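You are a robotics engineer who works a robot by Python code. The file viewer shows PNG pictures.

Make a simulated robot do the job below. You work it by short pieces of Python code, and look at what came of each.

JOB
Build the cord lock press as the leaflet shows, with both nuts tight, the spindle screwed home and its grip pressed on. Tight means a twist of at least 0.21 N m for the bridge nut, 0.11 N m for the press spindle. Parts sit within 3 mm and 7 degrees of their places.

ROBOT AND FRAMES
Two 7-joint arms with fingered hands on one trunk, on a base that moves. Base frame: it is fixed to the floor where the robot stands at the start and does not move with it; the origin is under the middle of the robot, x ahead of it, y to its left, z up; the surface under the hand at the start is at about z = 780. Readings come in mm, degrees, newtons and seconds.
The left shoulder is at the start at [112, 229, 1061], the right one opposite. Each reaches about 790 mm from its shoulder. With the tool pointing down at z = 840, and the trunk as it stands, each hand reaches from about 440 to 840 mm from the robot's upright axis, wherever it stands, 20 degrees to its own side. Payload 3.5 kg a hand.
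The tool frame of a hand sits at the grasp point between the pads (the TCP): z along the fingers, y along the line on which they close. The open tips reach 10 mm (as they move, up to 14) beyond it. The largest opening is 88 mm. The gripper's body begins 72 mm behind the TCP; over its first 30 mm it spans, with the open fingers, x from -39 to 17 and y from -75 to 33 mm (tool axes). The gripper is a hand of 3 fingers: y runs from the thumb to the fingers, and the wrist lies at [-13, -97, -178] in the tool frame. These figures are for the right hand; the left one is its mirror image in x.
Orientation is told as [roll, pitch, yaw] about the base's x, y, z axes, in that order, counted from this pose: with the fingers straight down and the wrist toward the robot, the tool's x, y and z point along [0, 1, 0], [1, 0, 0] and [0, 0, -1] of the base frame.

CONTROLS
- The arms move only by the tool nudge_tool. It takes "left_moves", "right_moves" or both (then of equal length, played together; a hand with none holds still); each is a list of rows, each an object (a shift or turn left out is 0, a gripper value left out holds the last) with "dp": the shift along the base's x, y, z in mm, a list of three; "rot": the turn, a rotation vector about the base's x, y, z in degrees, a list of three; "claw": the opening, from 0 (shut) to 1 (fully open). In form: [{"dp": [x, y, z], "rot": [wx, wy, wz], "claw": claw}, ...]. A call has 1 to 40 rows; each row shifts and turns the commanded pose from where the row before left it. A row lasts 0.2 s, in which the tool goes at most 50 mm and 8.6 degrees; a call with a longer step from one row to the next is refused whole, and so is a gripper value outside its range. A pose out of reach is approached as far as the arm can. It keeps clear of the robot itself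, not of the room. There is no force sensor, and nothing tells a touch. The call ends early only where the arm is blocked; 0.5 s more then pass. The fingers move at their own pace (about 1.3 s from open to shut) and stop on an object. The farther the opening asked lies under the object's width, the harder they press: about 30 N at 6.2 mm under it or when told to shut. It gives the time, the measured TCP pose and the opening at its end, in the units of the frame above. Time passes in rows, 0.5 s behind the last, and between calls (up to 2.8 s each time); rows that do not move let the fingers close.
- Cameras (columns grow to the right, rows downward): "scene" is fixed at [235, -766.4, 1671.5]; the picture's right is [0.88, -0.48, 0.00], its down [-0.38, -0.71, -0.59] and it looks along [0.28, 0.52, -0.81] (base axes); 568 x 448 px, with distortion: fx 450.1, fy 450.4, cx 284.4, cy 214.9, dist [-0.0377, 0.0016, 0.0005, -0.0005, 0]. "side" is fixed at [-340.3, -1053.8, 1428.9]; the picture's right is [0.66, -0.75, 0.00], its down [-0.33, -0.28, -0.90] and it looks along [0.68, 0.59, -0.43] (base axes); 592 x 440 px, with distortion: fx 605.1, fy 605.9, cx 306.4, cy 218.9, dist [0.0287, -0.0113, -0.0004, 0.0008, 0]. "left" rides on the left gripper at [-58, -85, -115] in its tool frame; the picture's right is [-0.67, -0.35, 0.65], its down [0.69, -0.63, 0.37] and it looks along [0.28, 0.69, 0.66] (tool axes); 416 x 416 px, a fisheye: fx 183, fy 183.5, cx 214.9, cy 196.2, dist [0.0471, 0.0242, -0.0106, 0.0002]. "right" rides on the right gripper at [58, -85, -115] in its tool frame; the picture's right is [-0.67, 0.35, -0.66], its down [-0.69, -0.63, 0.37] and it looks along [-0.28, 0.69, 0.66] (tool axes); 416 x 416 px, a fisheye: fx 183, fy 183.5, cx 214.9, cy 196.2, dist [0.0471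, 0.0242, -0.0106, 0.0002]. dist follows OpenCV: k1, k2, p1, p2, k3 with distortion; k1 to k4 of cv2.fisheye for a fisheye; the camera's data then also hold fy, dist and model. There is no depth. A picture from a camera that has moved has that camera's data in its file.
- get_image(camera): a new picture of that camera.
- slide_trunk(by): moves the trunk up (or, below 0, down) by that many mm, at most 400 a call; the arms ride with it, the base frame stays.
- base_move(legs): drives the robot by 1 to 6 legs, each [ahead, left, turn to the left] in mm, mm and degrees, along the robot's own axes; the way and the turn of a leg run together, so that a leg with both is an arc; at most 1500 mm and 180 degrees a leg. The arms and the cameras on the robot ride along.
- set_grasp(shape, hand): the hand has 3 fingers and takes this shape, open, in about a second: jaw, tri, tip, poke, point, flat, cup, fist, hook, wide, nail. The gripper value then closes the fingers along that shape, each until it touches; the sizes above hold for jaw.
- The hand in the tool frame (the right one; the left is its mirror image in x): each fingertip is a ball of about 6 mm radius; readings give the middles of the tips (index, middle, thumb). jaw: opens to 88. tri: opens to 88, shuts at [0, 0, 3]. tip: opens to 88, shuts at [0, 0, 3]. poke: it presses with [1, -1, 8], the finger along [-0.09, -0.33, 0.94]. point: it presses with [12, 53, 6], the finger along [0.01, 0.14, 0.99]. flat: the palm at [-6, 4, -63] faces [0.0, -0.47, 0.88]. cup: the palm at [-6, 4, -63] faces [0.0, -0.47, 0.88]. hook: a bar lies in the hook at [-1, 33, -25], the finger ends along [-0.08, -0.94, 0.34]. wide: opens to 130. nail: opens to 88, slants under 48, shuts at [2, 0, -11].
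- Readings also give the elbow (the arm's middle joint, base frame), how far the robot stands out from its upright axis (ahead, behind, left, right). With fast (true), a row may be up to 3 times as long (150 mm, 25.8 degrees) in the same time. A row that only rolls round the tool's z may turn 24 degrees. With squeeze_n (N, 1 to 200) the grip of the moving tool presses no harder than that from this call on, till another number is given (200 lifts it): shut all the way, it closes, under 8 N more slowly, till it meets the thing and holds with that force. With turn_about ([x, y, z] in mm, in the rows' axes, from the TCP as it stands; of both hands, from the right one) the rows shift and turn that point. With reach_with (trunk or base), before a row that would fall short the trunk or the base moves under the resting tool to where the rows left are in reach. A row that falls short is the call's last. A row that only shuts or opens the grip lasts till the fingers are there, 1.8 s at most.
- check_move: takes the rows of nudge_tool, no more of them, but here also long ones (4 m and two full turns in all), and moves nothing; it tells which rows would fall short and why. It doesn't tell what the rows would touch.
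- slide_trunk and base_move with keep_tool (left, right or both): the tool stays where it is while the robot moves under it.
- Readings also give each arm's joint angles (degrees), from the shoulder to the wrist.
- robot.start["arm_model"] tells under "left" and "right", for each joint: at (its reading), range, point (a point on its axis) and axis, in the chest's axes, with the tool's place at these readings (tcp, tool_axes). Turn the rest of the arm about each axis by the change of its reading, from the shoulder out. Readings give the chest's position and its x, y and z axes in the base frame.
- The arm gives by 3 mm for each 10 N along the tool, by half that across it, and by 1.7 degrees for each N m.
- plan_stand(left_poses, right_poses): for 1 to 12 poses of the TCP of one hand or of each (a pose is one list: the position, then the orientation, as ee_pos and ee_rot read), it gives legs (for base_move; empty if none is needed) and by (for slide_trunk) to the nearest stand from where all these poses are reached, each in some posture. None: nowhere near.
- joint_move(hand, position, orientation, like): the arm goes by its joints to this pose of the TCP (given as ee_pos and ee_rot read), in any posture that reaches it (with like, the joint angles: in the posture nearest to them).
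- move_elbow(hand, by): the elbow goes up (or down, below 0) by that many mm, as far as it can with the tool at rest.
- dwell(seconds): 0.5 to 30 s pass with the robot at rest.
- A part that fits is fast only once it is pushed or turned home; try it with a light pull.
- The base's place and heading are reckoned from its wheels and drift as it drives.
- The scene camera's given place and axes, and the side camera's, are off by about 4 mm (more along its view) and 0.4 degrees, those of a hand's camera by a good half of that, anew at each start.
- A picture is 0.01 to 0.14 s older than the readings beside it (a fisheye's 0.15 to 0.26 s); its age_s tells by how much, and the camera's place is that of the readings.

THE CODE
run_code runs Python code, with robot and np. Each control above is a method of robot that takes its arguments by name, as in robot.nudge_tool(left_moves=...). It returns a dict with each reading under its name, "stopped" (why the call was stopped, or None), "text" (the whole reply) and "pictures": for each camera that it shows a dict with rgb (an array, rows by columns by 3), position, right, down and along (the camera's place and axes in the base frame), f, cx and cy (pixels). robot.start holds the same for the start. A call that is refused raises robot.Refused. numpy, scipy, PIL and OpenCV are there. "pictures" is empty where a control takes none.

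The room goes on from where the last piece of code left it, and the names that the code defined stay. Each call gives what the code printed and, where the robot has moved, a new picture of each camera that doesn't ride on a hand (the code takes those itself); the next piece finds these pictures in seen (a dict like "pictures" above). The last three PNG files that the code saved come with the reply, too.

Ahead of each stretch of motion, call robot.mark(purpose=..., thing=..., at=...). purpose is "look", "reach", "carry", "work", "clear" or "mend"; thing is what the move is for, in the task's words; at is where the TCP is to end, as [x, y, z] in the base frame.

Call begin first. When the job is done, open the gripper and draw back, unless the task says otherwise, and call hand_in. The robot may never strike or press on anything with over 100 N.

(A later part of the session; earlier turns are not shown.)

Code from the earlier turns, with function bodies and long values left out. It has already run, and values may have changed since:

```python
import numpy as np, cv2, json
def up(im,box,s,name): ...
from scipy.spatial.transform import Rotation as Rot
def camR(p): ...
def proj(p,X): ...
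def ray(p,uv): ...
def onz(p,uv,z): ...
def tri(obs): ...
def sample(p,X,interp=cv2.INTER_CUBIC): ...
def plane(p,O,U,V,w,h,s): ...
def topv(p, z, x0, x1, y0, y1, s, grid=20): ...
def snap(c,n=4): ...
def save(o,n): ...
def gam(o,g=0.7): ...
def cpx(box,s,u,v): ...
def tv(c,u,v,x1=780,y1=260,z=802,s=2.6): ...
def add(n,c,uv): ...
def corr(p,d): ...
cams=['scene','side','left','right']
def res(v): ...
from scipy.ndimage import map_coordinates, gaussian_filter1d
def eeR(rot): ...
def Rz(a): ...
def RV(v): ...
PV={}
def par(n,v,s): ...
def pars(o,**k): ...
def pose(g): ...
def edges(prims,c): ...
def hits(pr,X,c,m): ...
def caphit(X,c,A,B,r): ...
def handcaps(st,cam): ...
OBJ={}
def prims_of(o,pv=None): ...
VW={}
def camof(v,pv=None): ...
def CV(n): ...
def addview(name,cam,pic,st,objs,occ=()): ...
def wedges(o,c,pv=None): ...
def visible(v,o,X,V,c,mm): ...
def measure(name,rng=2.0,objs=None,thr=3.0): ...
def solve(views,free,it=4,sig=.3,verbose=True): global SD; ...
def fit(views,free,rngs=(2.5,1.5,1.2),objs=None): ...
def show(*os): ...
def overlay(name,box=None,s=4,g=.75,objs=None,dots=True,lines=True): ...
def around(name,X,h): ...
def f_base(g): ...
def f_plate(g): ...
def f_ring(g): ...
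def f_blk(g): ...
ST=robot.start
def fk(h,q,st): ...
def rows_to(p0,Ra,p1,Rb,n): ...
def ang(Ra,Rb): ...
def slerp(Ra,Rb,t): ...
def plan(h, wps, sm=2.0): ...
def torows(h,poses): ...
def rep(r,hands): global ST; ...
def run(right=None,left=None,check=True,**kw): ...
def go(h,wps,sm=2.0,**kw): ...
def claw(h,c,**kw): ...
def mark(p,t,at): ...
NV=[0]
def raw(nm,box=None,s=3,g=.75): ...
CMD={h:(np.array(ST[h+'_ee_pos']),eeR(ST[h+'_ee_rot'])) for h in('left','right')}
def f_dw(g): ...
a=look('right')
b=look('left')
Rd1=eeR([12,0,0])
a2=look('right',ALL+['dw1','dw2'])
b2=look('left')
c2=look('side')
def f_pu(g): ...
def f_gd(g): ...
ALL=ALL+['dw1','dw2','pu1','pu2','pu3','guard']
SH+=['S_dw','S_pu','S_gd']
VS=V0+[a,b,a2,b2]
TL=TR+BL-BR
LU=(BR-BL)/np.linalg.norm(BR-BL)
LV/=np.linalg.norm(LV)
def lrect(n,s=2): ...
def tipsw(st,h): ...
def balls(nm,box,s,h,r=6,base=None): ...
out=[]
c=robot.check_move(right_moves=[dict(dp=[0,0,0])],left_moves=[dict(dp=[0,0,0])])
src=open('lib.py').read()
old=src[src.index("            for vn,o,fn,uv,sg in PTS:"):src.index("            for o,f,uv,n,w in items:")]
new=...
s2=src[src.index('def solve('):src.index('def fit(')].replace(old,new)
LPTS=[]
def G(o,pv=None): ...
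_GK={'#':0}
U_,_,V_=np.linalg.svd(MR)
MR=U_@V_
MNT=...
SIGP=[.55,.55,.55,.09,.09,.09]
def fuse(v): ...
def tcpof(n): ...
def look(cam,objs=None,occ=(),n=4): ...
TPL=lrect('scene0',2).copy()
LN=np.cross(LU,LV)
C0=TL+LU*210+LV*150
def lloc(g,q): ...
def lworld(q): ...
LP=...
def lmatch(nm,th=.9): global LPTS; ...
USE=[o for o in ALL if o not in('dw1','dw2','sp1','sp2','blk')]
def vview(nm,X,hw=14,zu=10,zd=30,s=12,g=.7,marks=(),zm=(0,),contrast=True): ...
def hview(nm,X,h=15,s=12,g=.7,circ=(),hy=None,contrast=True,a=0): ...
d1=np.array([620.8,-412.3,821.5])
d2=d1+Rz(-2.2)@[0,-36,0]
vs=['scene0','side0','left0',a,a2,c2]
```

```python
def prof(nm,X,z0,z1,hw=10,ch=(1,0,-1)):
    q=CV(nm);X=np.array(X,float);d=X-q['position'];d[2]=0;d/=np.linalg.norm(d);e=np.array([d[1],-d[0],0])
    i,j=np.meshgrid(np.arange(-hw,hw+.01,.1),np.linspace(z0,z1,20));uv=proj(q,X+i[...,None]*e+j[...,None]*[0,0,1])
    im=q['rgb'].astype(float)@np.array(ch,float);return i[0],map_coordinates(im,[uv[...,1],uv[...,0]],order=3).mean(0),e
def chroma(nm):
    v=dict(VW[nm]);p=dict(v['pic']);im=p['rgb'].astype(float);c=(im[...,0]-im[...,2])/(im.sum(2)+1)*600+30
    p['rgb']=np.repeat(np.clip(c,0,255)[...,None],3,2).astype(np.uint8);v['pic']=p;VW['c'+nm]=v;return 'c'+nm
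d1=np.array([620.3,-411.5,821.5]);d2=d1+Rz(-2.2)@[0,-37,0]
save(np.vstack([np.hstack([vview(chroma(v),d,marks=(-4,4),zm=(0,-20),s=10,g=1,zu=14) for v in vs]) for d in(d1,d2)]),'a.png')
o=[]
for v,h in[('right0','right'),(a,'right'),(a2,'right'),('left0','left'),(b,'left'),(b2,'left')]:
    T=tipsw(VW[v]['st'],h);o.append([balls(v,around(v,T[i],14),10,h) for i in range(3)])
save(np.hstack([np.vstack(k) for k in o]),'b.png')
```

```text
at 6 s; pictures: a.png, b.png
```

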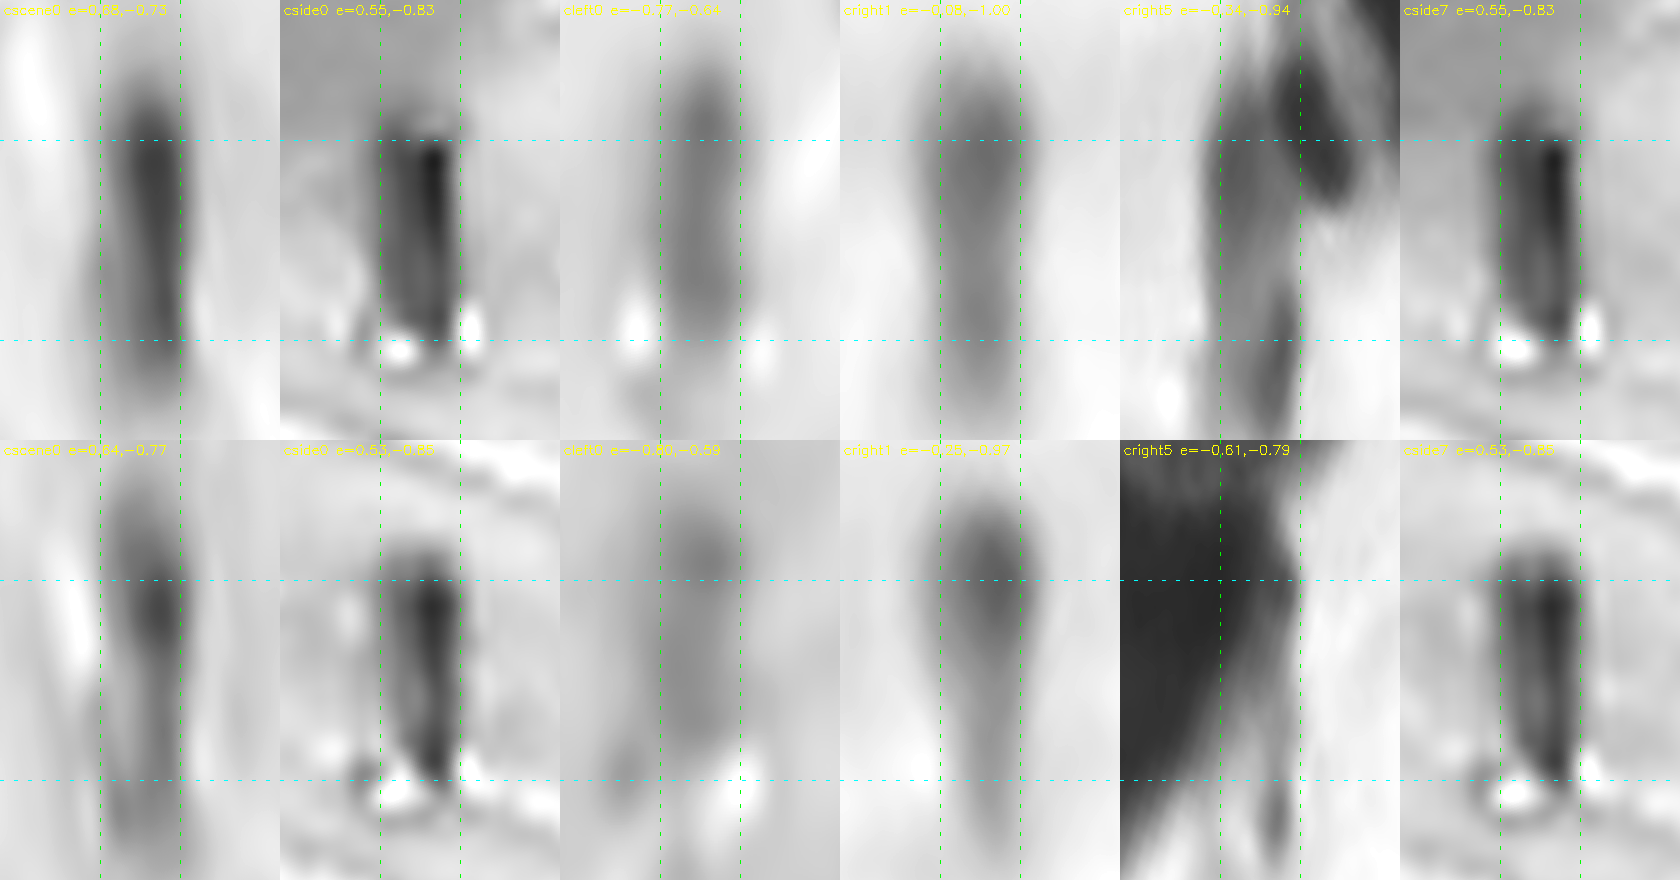

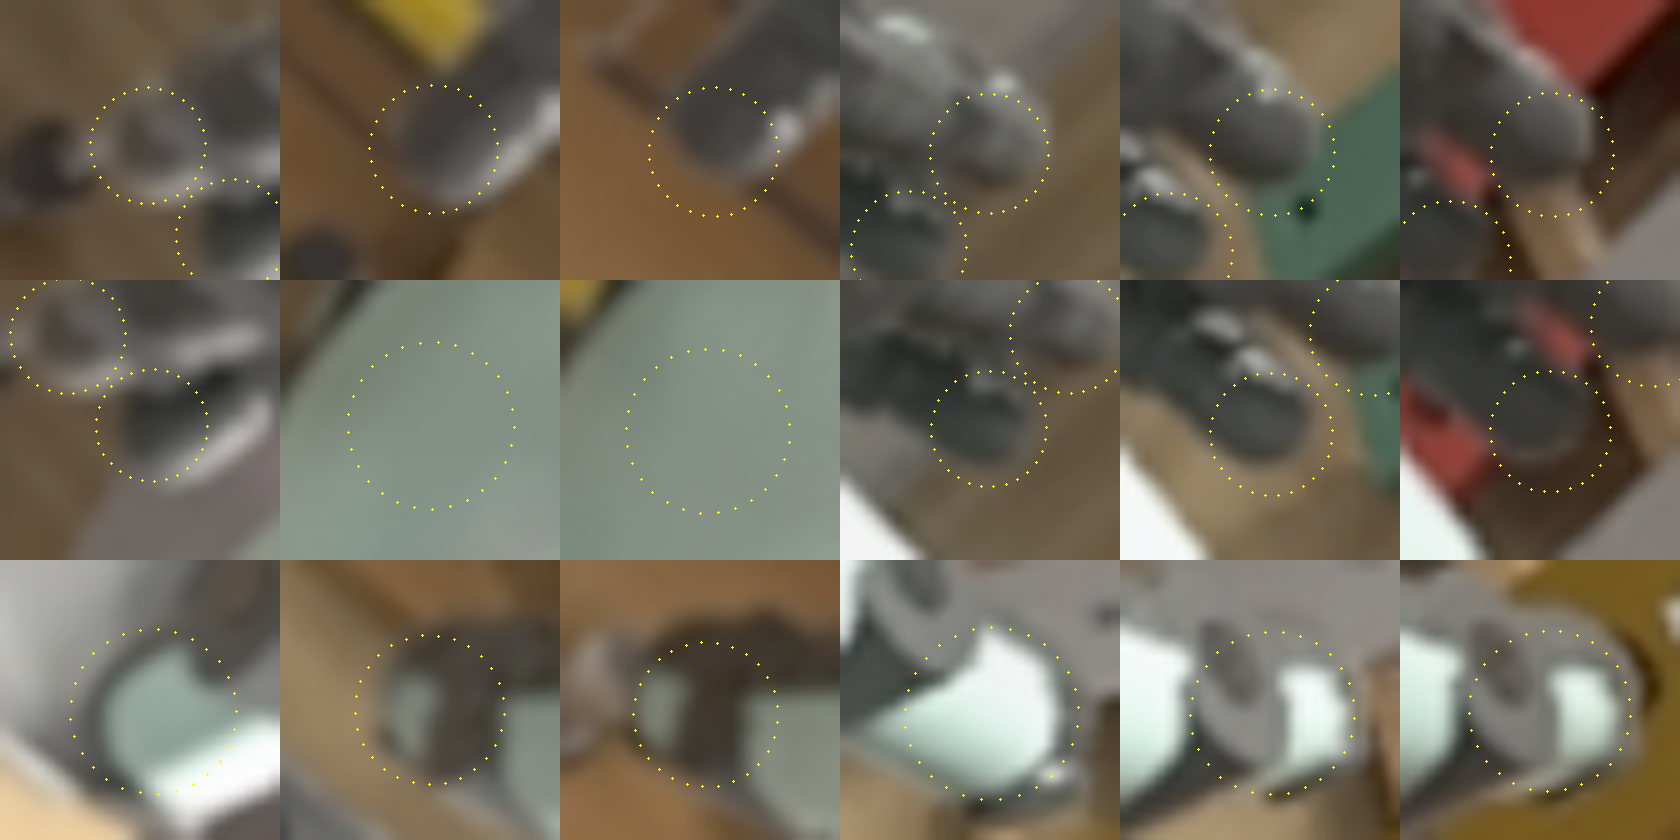

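```python
OFF={}
def setoff(nm):
    v=VW[nm];p,R=tcpof(nm);OFF[v['cam']]=(p-v['cmd'][0],R@v['cmd'][1].T);print('true',p,'off',OFF[v['cam']][0],Rot.from_matrix(OFF[v['cam']][1]).as_rotvec(degrees=True))
for v,h in((a2,'right'),(b2,'left')): VW[v]['cmd']=(CMD[h][0].copy(),CMD[h][1].copy());setoff(v)
def C(h,p): return np.array(p,float)-OFF[h][0]
d1=np.array([620.5,-410.9,821.5])
PIN=np.array([0.2,-0.8,2.7])
g1=d1-[0,0,5]-Rd1@PIN
go('right',[(C('right',g1+[0,0,25]),Rd1,14),(C('right',g1),Rd1,12)],sm=1.5)
def locate(nm,objs=None,free=(),rngs=(2.5,1.3)):
    objs=objs or USE
    for r in rngs:
        measure(nm,r,[o for o in objs if o in VW[nm]['objs']]);k=lmatch(nm);solve([nm],[nm]+list(free),3,verbose=(r==rngs[-1]))
    if VW[nm]['cam'] in MNT: show(nm);setoff(nm)
a3=look('right');locate(a3);s3=look('side');VS.append(a3)
save(np.hstack([balls(a3,around(a3,d1,40),10,'right'),balls(s3,around(s3,d1,40),10,'right')]),'a.png')
save(np.hstack([vview(v,d,marks=(-4,4),zm=(0,-20),s=12,g=.8,zu=14) for v in (a3,chroma(a3),s3) for d in(d1,d2)]),'b.png')
```

```text
true [ 616.44 -410.01  863.9 ] off [-2.47  1.88  3.9 ] [-0.04  0.04 -0.01]
true [460.18 109.02 902.68] off [-0.82  1.02  2.68] [-0.08  0.09  0.2 ]
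t 7.8 right [621.8, -411.7, 817.6] [11.9, 0.1, 0.0] err [-1.97  1.84  2.4 ] [-0.1  0.1  0. ] w 20.4 [[0.4, 14.0, 3.1], [-6.9, -2.7, -39.6], [-0.6, -16.2, 2.2]]
{'right8': (230, 0.21)}
right8 0=0.46(0.03) 1=1.06(0.03) 2=2.27(0.05) 3=0.08(0.02) 4=-0.08(0.02) 5=-0.01(0.01)
true [ 621.97 -410.53  819.36] off [-1.8   3.    4.16] [-0.02  0.01  0.03]
at 8 s; pictures: scene, side, a.png
```

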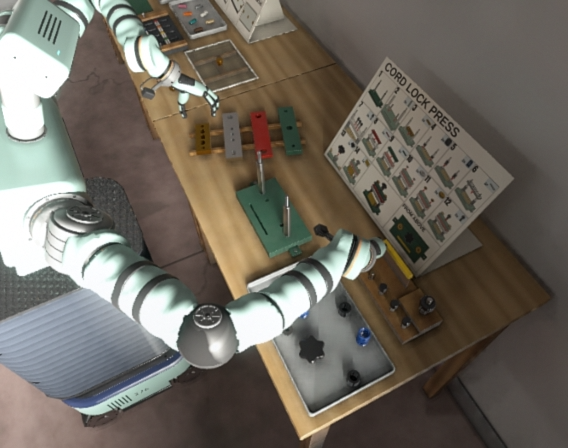

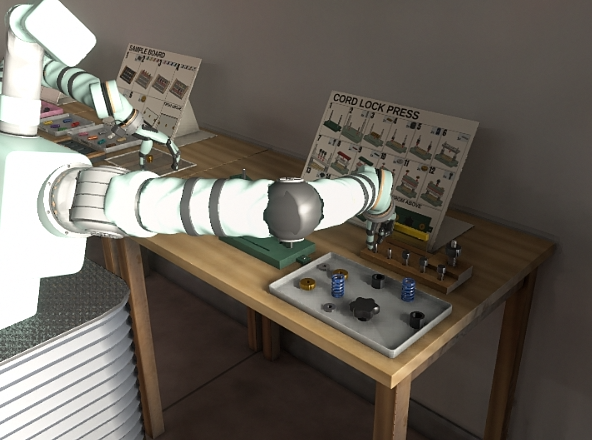

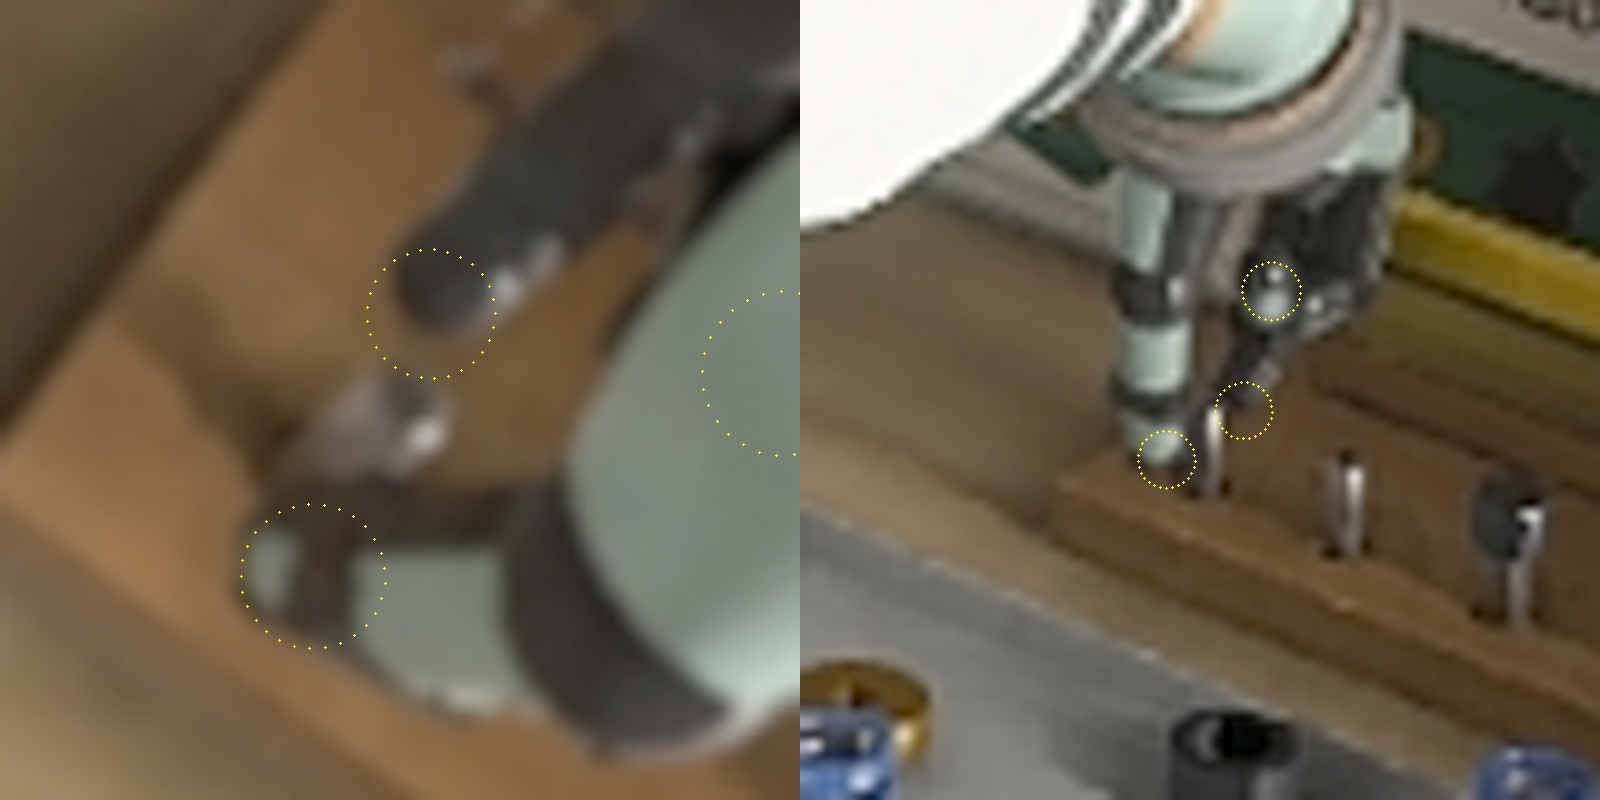

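```python
def ba(n=2,use=None,extra=()):
    use=use or USE
    for k in range(n):
        [lmatch(v) for v in VS]
        fit(VS,cams+VS+use+SH+['leaf','S_leaf']+list(extra),(1.4,),use)
ba()
show(*cams,'base','pu1','pu2','pu3','guard','w2',*[v for v in VS if VW[v]['cam'] in MNT]);setoff(a3)
save(np.hstack([vview(v,d1,marks=(-4,4),zm=(0,-20),s=12,g=.8,zu=14) for v in (a3,chroma(a3),s3,chroma(a2),chroma('side0'))]),'b.png')
save(np.hstack([hview(a3,d1,circ=(4,),s=20),hview(chroma(a3),d1,circ=(4,),s=20,g=1)]),'c.png')
save(overlay(a3,s=4),'a.png')
```

```text
{'scene0': (1414, 0.18), 'side0': (1338, 0.16), 'left0': (1118, 0.19), 'right0': (1056, 0.28), 'right1': (761, 0.22), 'left2': (1023, 0.17), 'right5': (322, 0.15), 'left6': (709, 0.15), 'right8': (229, 0.15)}
{'scene0': (1416, 0.18), 'side0': (1332, 0.15), 'left0': (1114, 0.19), 'right0': (1053, 0.28), 'right1': (759, 0.22), 'left2': (1022, 0.17), 'right5': (322, 0.15), 'left6': (709, 0.15), 'right8': (235, 0.14)}
scene 0=1.83(1.12) 1=1.40(1.10) 2=-5.65(1.45) 3=-0.07(0.05) 4=-0.13(0.05) 5=0.28(0.07)
side 0=-2.43(1.57) 1=0.88(1.11) 2=7.96(1.80) 3=0.01(0.04) 4=0.12(0.07) 5=0.02(0.05)
left 0=-0.51(0.93) 1=0.18(0.89) 2=1.13(0.94) 3=-0.08(0.07) 4=-0.26(0.07) 5=0.09(0.07)
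right 0=1.56(0.85) 1=-0.18(0.83) 2=-5.65(0.85) 3=0.09(0.07) 4=0.31(0.06) 5=0.31(0.07)
base x=514.17(0.80) y=-192.33(0.77) z=805.44(0.84) a=-2.21(0.08)
pu1 x=618.36(0.86) y=-487.53(0.87) z=828.62(0.90)
pu2 x=615.89(0.84) y=-529.33(0.89) z=828.99(0.86)
pu3 x=614.13(0.86) y=-571.00(0.92) z=829.16(0.86)
guard x=673.31(0.83) y=-454.55(0.87) z=853.51(0.85) a=-2.23(0.16)
w2 x=512.21(0.80) y=-359.61(0.79) z=793.44(0.86)
left0 0=-0.78(0.40) 1=0.29(0.40) 2=0.07(0.39) 3=-0.04(0.06) 4=0.09(0.06) 5=0.00(0.05)
right0 0=-0.36(0.40) 1=-0.78(0.40) 2=-0.23(0.42) 3=-0.04(0.05) 4=0.04(0.06) 5=-0.04(0.05)
right1 0=0.47(0.29) 1=-0.67(0.29) 2=-0.54(0.32) 3=-0.02(0.05) 4=-0.04(0.05) 5=-0.01(0.05)
left2 0=0.32(0.34) 1=0.28(0.34) 2=-0.93(0.35) 3=0.01(0.05) 4=-0.05(0.06) 5=0.07(0.05)
right5 0=-0.66(0.31) 1=0.57(0.31) 2=-0.10(0.31) 3=0.02(0.05) 4=0.01(0.05) 5=0.02(0.05)
left6 0=0.36(0.38) 1=-0.73(0.38) 2=0.83(0.38) 3=0.03(0.06) 4=-0.07(0.06) 5=-0.06(0.05)
right8 0=0.30(0.32) 1=0.74(0.31) 2=1.46(0.33) 3=0.06(0.05) 4=-0.06(0.05) 5=-0.02(0.05)
true [ 621.81 -410.85  818.55] off [-1.96  2.68  3.35] [-0.04  0.03  0.02]
at 8 s; pictures: b.png, c.png, a.png
```

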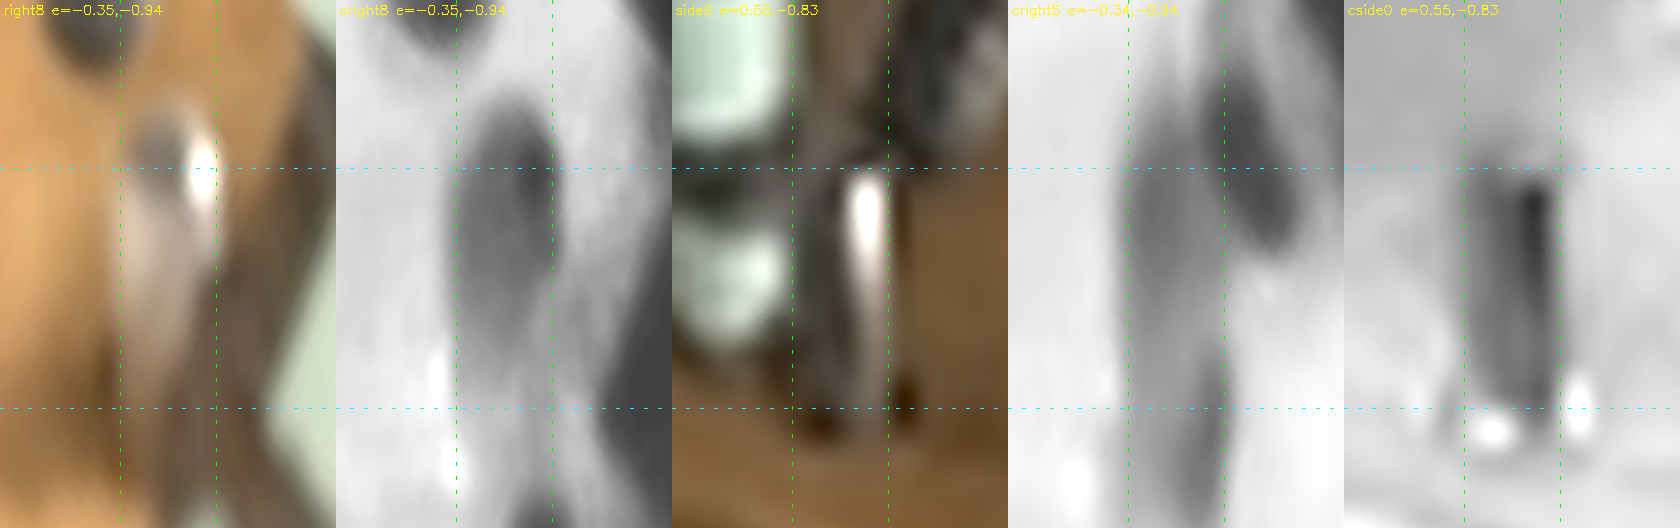

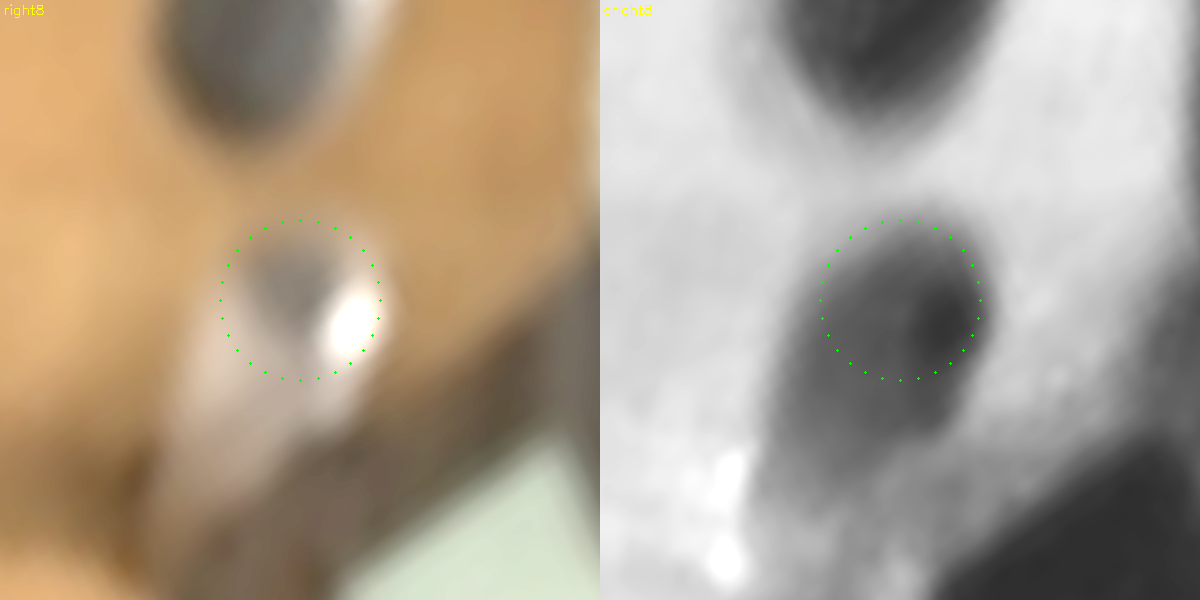

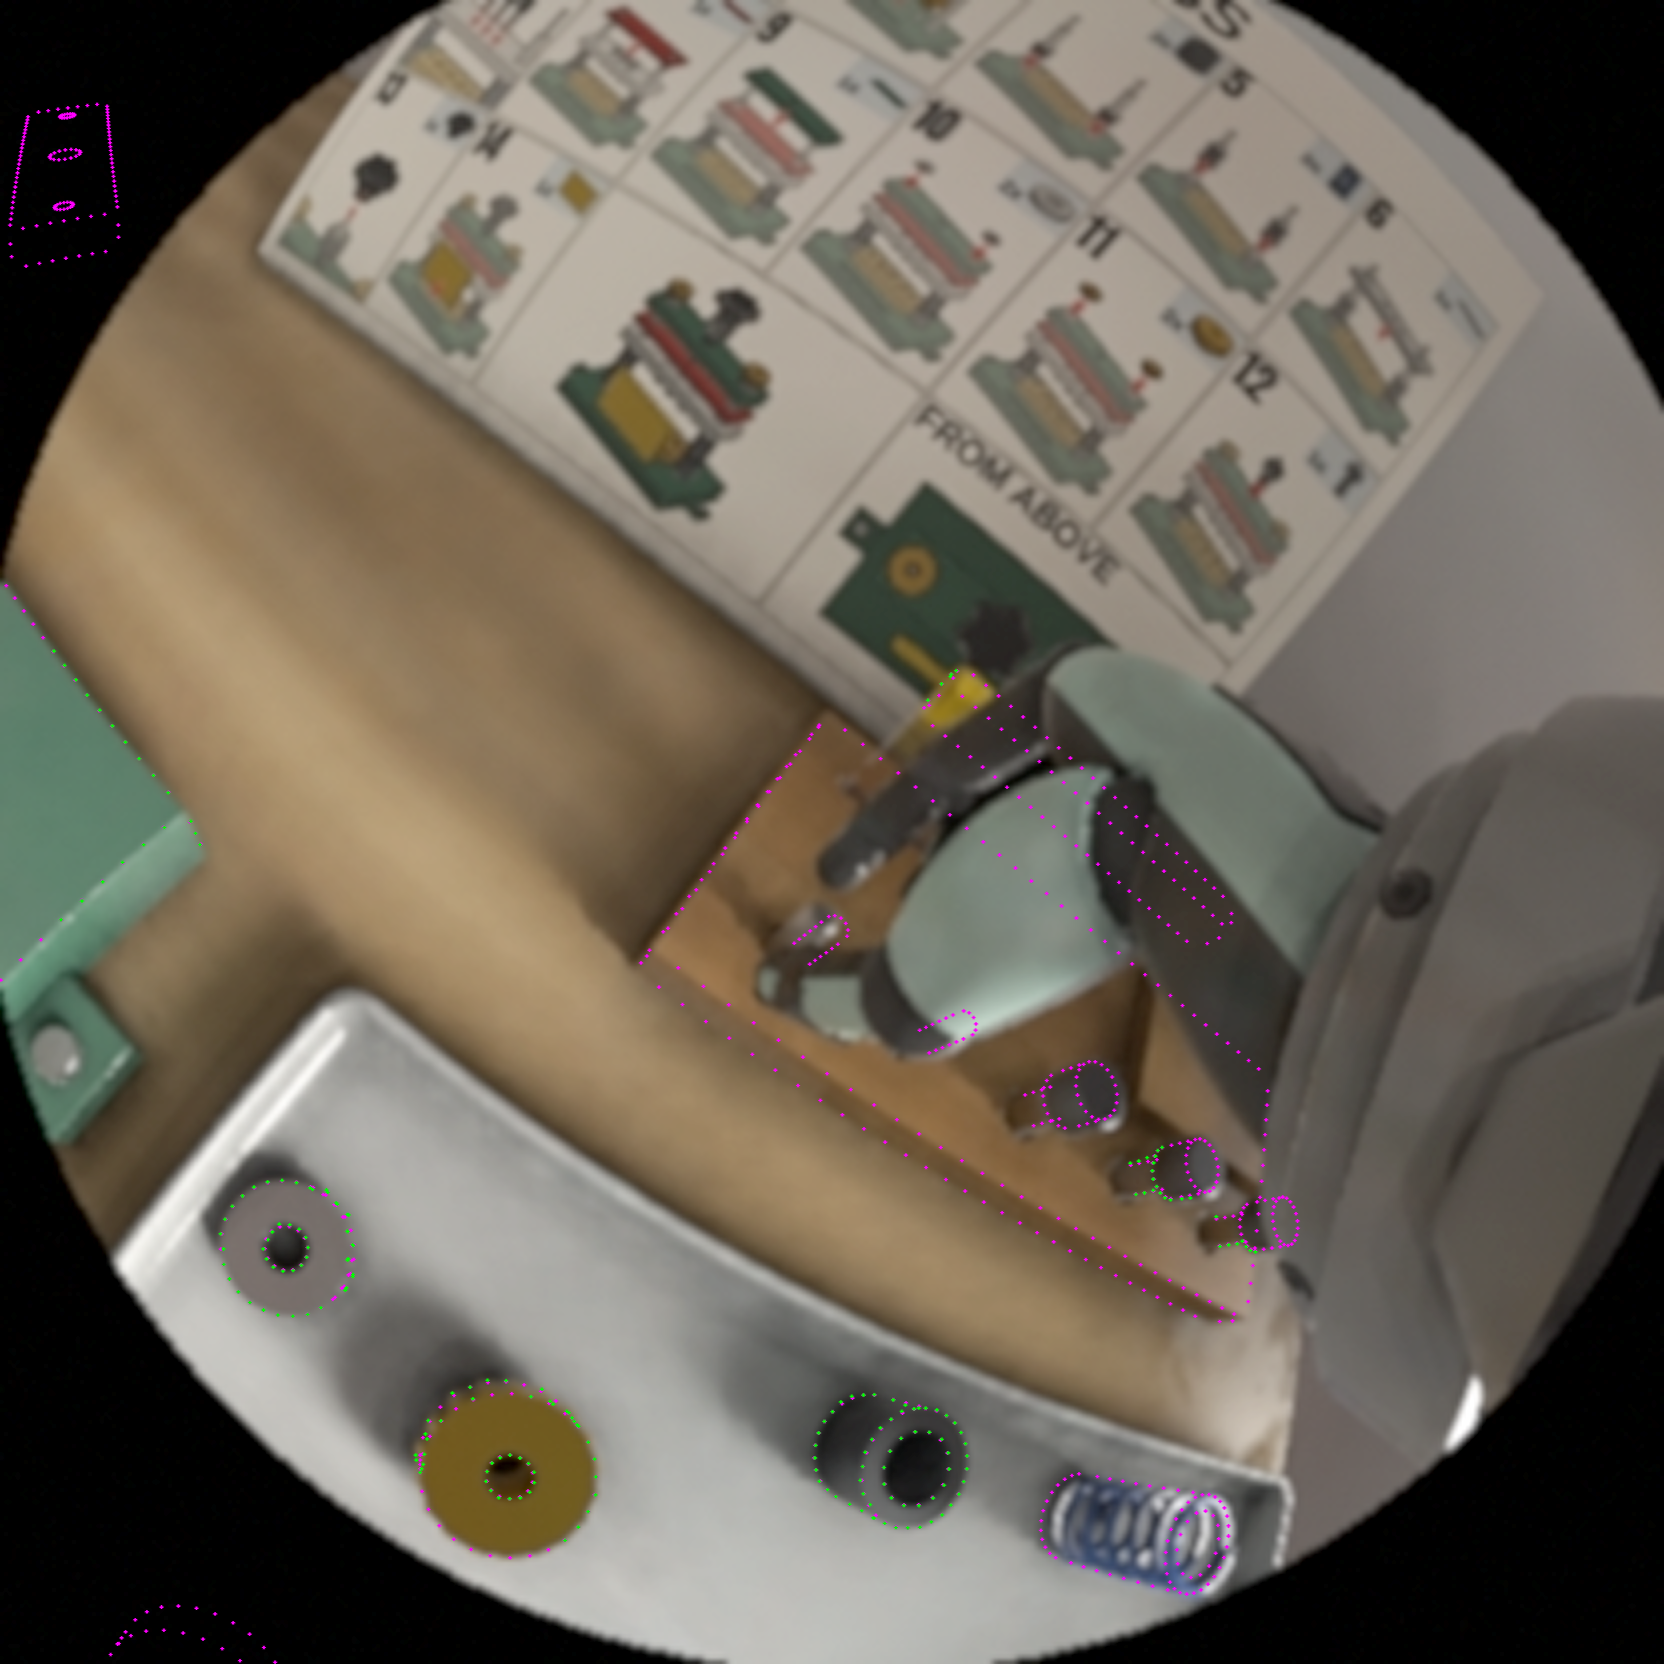

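```python
p,R=CMD['right']
r=run(right=[[p+[-0.3,-0.8,0],R,None],[p+[-0.3,-0.8,0],R,0.0]],check=False,squeeze_n=20)
a4=look('right');locate(a4);s4=look('side')
save(np.hstack([balls(a4,around(a4,d1,40),10,'right'),raw(s4,around(s4,d1,40),10)]),'a.png')
save(np.hstack([vview(v,d1,marks=(-4,4),zm=(0,-20),s=12,g=.8,zu=14) for v in (a4,chroma(a4),s4)]),'b.png')
```

```text
t 9.4 right [620.8, -413.4, 818.0] [12.0, 0.1, 0.0] err [-2.67  0.94  2.8 ] [0.  0.1 0. ] w 4.0 [[0.5, 6.3, 3.8], [-7.0, -2.5, -43.8], [-2.7, -8.2, 0.8]]
{'right10': (247, 0.18)}
right10 0=-0.14(0.03) 1=1.52(0.03) 2=0.51(0.05) 3=-0.04(0.02) 4=-0.07(0.02) 5=-0.02(0.01)
true [ 620.96 -412.04  817.76] off [-2.51  2.3   2.57] [-0.05  0.03 -0.  ]
at 9 s; pictures: scene, side, a.png, b.png
```

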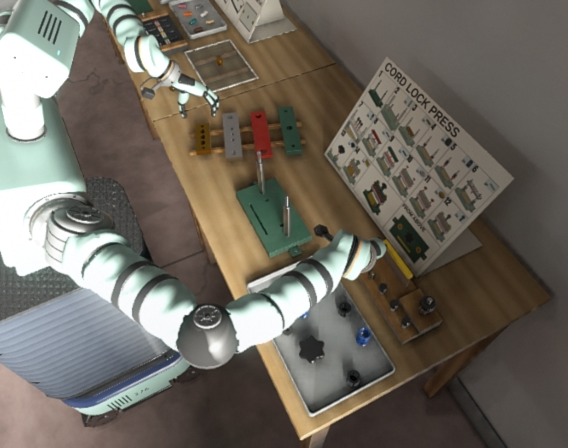

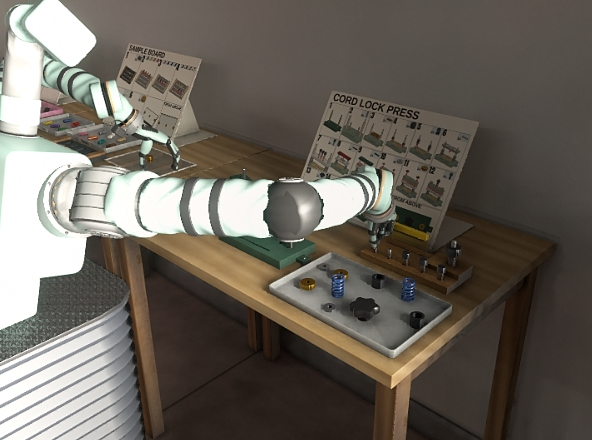

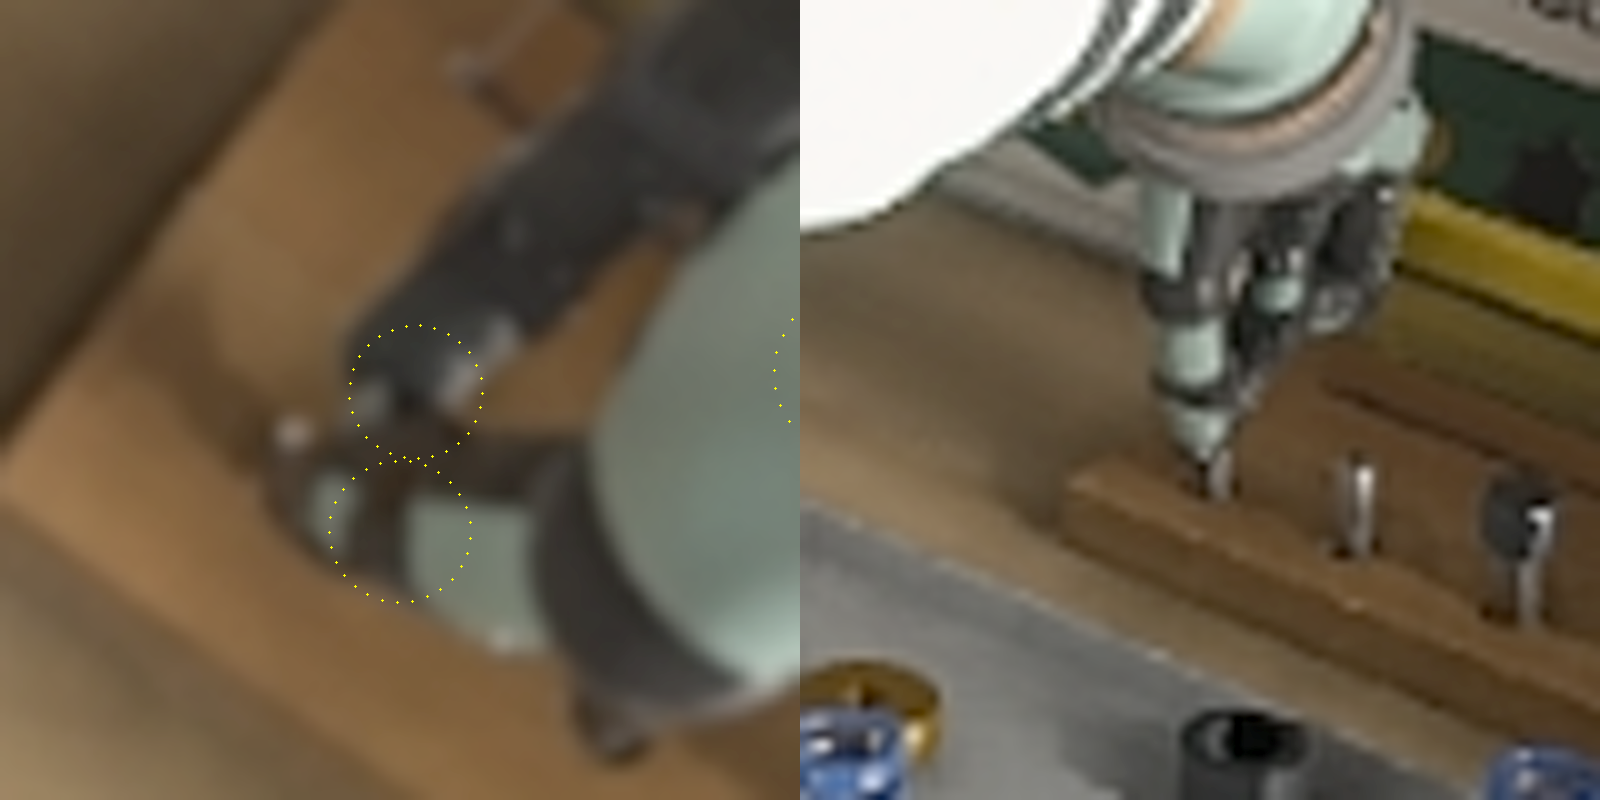

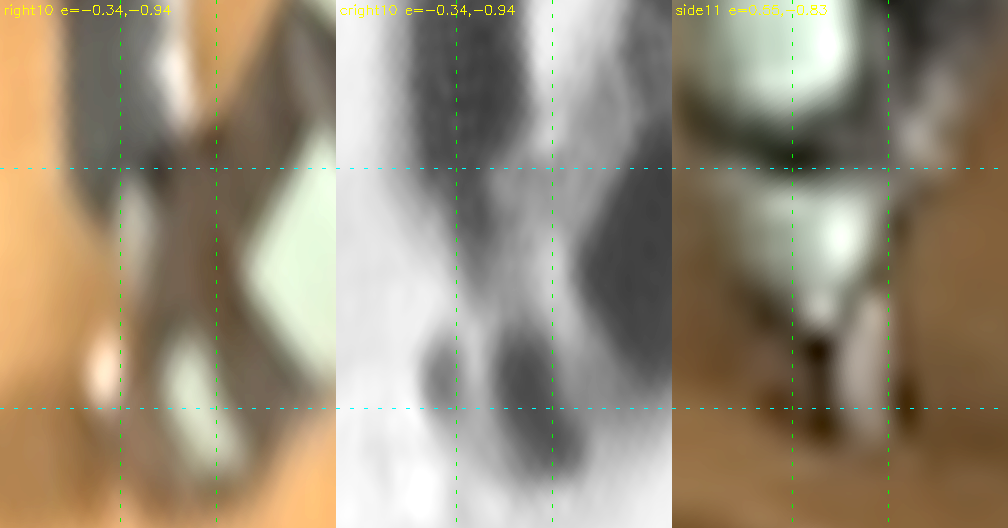

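```python
mark('carry','dowel',[515.5,-150.5,825])
p,R=CMD['right']
go('right',[(p+[0,0,16],R,7),(p+[0,0,55],R,16)],sm=1.5)
a5=look('right');locate(a5);s5=look('side');t5=look('scene')
T,R=tcpof(a5);dd=T+d1-tcpof(a4)[0]
save(np.hstack([balls(a5,around(a5,dd,40),10,'right'),raw(s5,around(s5,dd,40),10)]),'a.png')
save(np.hstack([vview(v,dd,marks=(-4,4),zm=(0,-20,-30),s=12,g=.8,zu=10,zd=45) for v in (a5,chroma(a5),s5,t5,look('left'))]),'b.png')
```

```text
t 11.3 right [621.6, -414.0, 871.4] [12.0, 0.1, 0.0] err [-1.87  0.34  1.2 ] [0.  0.1 0. ] w 3.0 [[0.7, 7.1, 3.5], [-6.7, -1.9, -48.3], [1.0, -7.2, 1.5]]
{'right12': (330, 0.15)}
right12 0=-0.99(0.04) 1=0.83(0.03) 2=0.48(0.06) 3=0.01(0.02) 4=-0.07(0.02) 5=-0.05(0.01)
true [ 620.49 -412.66  872.62] off [-2.98  1.68  2.43] [-0.04  0.   -0.02]
at 11 s; pictures: scene, side, a.png, b.png
```

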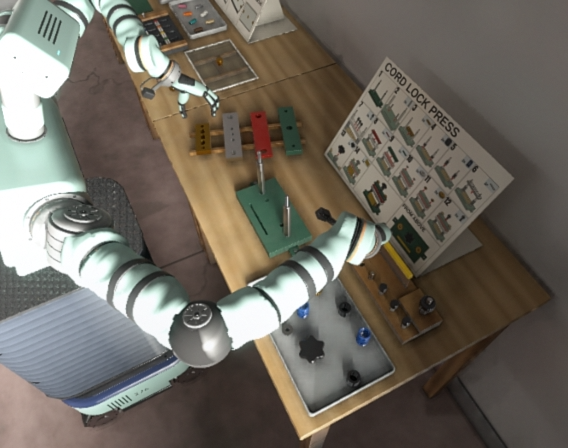

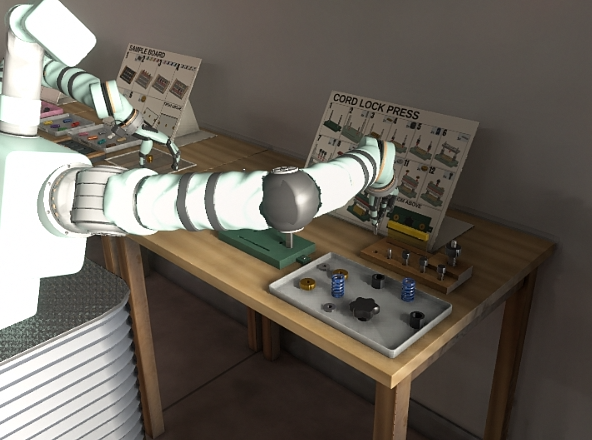

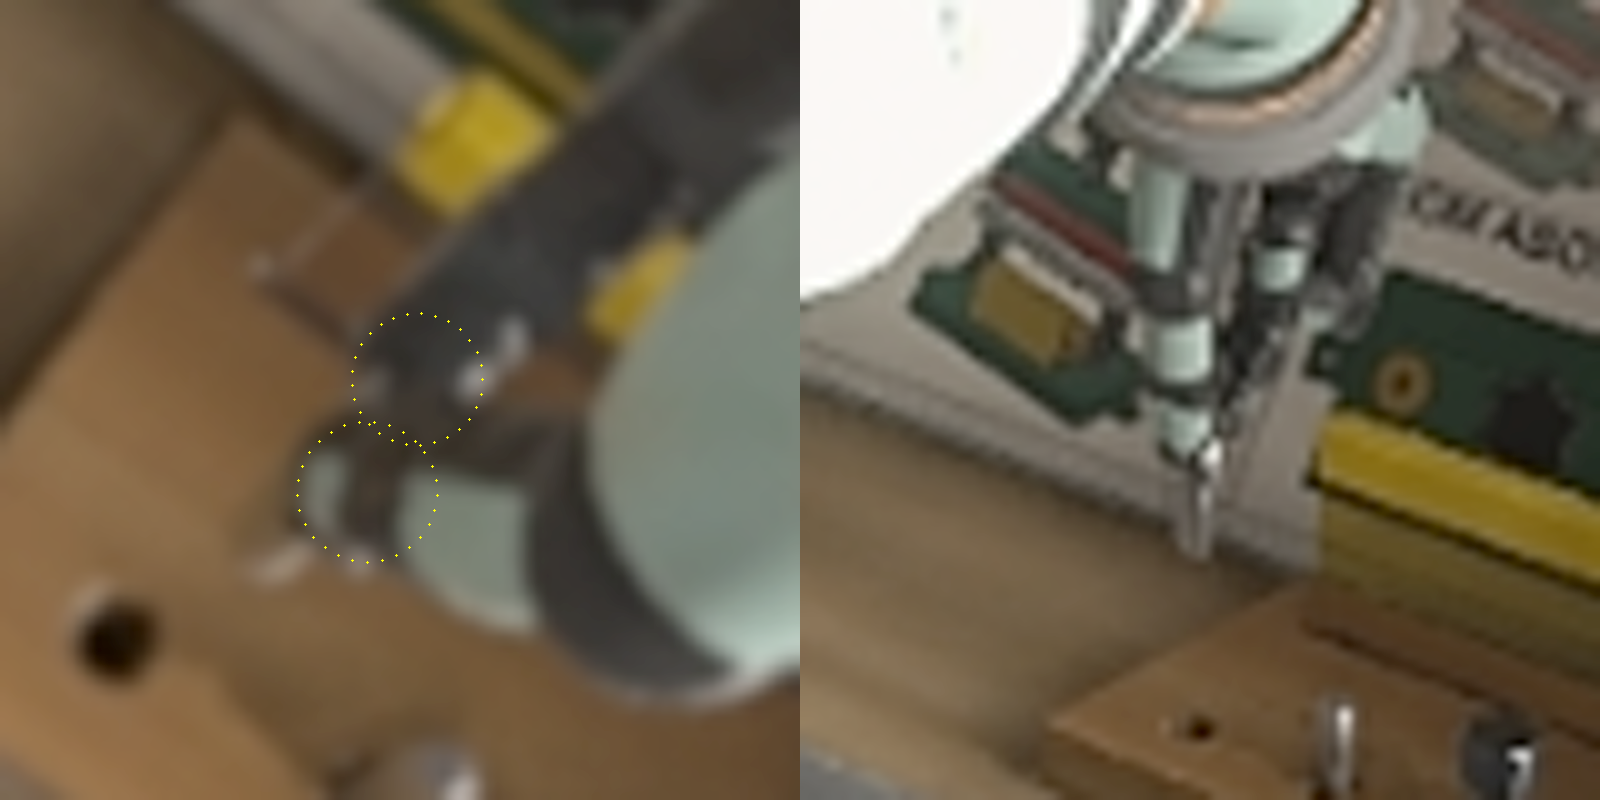

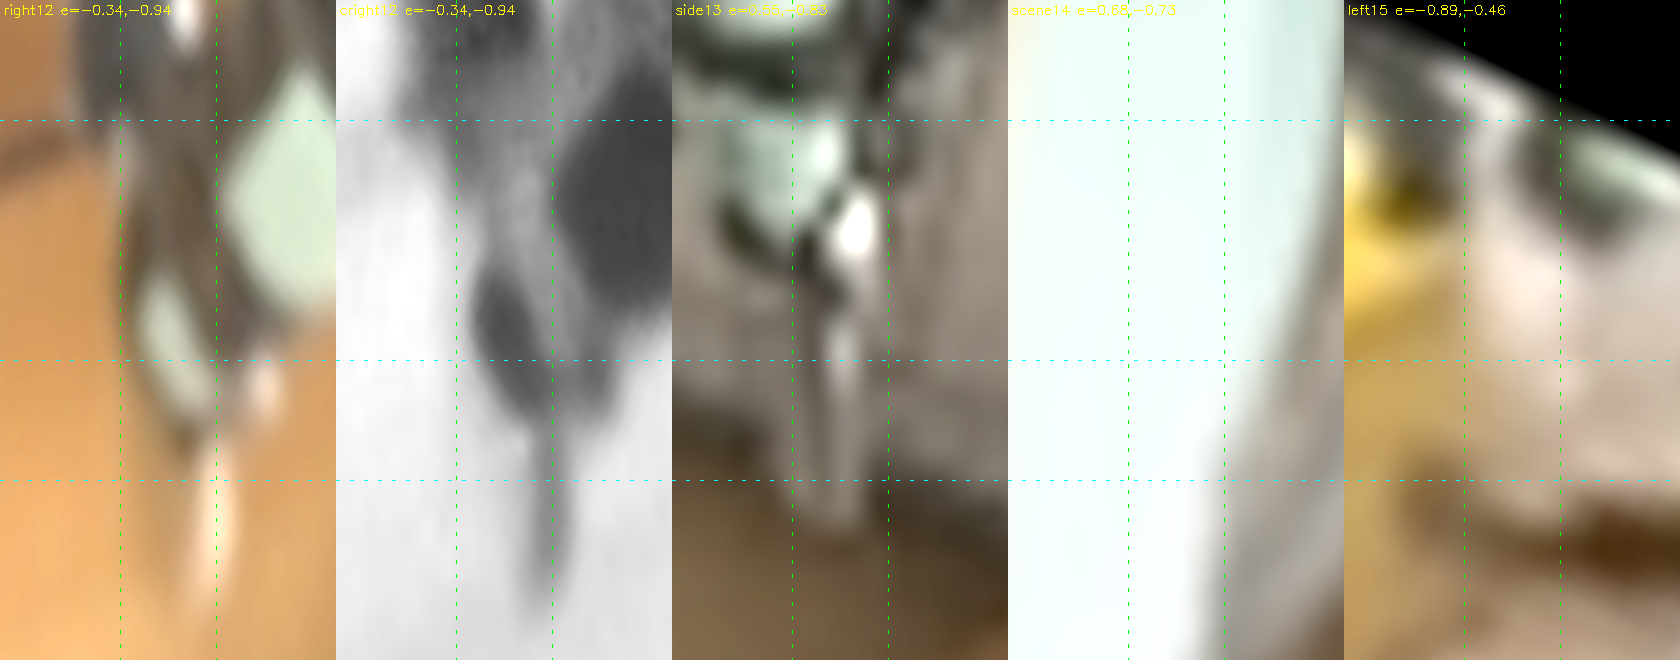

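```python
def bp(x,y,z):
    t,R=pose(G('base'));return t+R@np.array([x,y,z],float)
hL=bp(0,42,0);hR=bp(0,-42,0);print(hL,hR)
Rh=RV([0,-4.5,0])@Rd1
go('right',[([600,-375,955],None,30),([540,-280,995],Rh,35),([518,-175,990],Rh,35),(C('right',hL+[0,-8,100]),Rh,30),(C('right',hL+[0,-1,44]),Rh,18)])
a6=look('right');locate(a6);s6=look('side');t6=look('scene');l6=look('left');locate(l6)
T,R=tcpof(a6);dd=T+R@[0.8,0,2.5]+[0,0,5]
print(dd,hL)
save(np.hstack([raw(a6,around(a6,dd,45),9),raw(l6,around(l6,dd,45),9)]),'a.png')
save(np.hstack([vview(v,dd,marks=(-4,4),zm=(0,-33,hL[2]-dd[2]),s=12,g=.8,zu=10,zd=60) for v in (a6,l6,s6,t6)]),'b.png')
```

```text
[ 515.79 -150.37  805.44] [ 512.55 -234.3   805.44]
t 15.8 right [515.7, -152.7, 848.8] [12.1, -4.4, 0.1] err [-3.07  0.34  1.79] [0.1  0.1  0.11] w 2.9 [[0.7, 7.1, 3.5], [-6.7, -1.9, -48.3], [0.2, -7.5, 1.6]]
{'right16': (720, 0.26)}
right16 0=0.60(0.04) 1=0.61(0.04) 2=0.33(0.06) 3=0.07(0.01) 4=-0.01(0.02) 5=-0.06(0.01)
true [ 516.88 -151.68  849.34] off [-1.9   1.36  2.33] [0.14 0.07 0.11]
{'left19': (628, 0.16)}
left19 0=0.41(0.07) 1=-0.67(0.08) 2=0.93(0.14) 3=0.02(0.02) 4=-0.08(0.03) 5=-0.04(0.02)
true [460.2  109.59 902.58] off [-0.8   1.59  2.58] [-0.11  0.07  0.22]
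[ 517.05 -150.38  852.07] [ 515.79 -150.37  805.44]
at 16 s; pictures: scene, side, a.png, b.png
```

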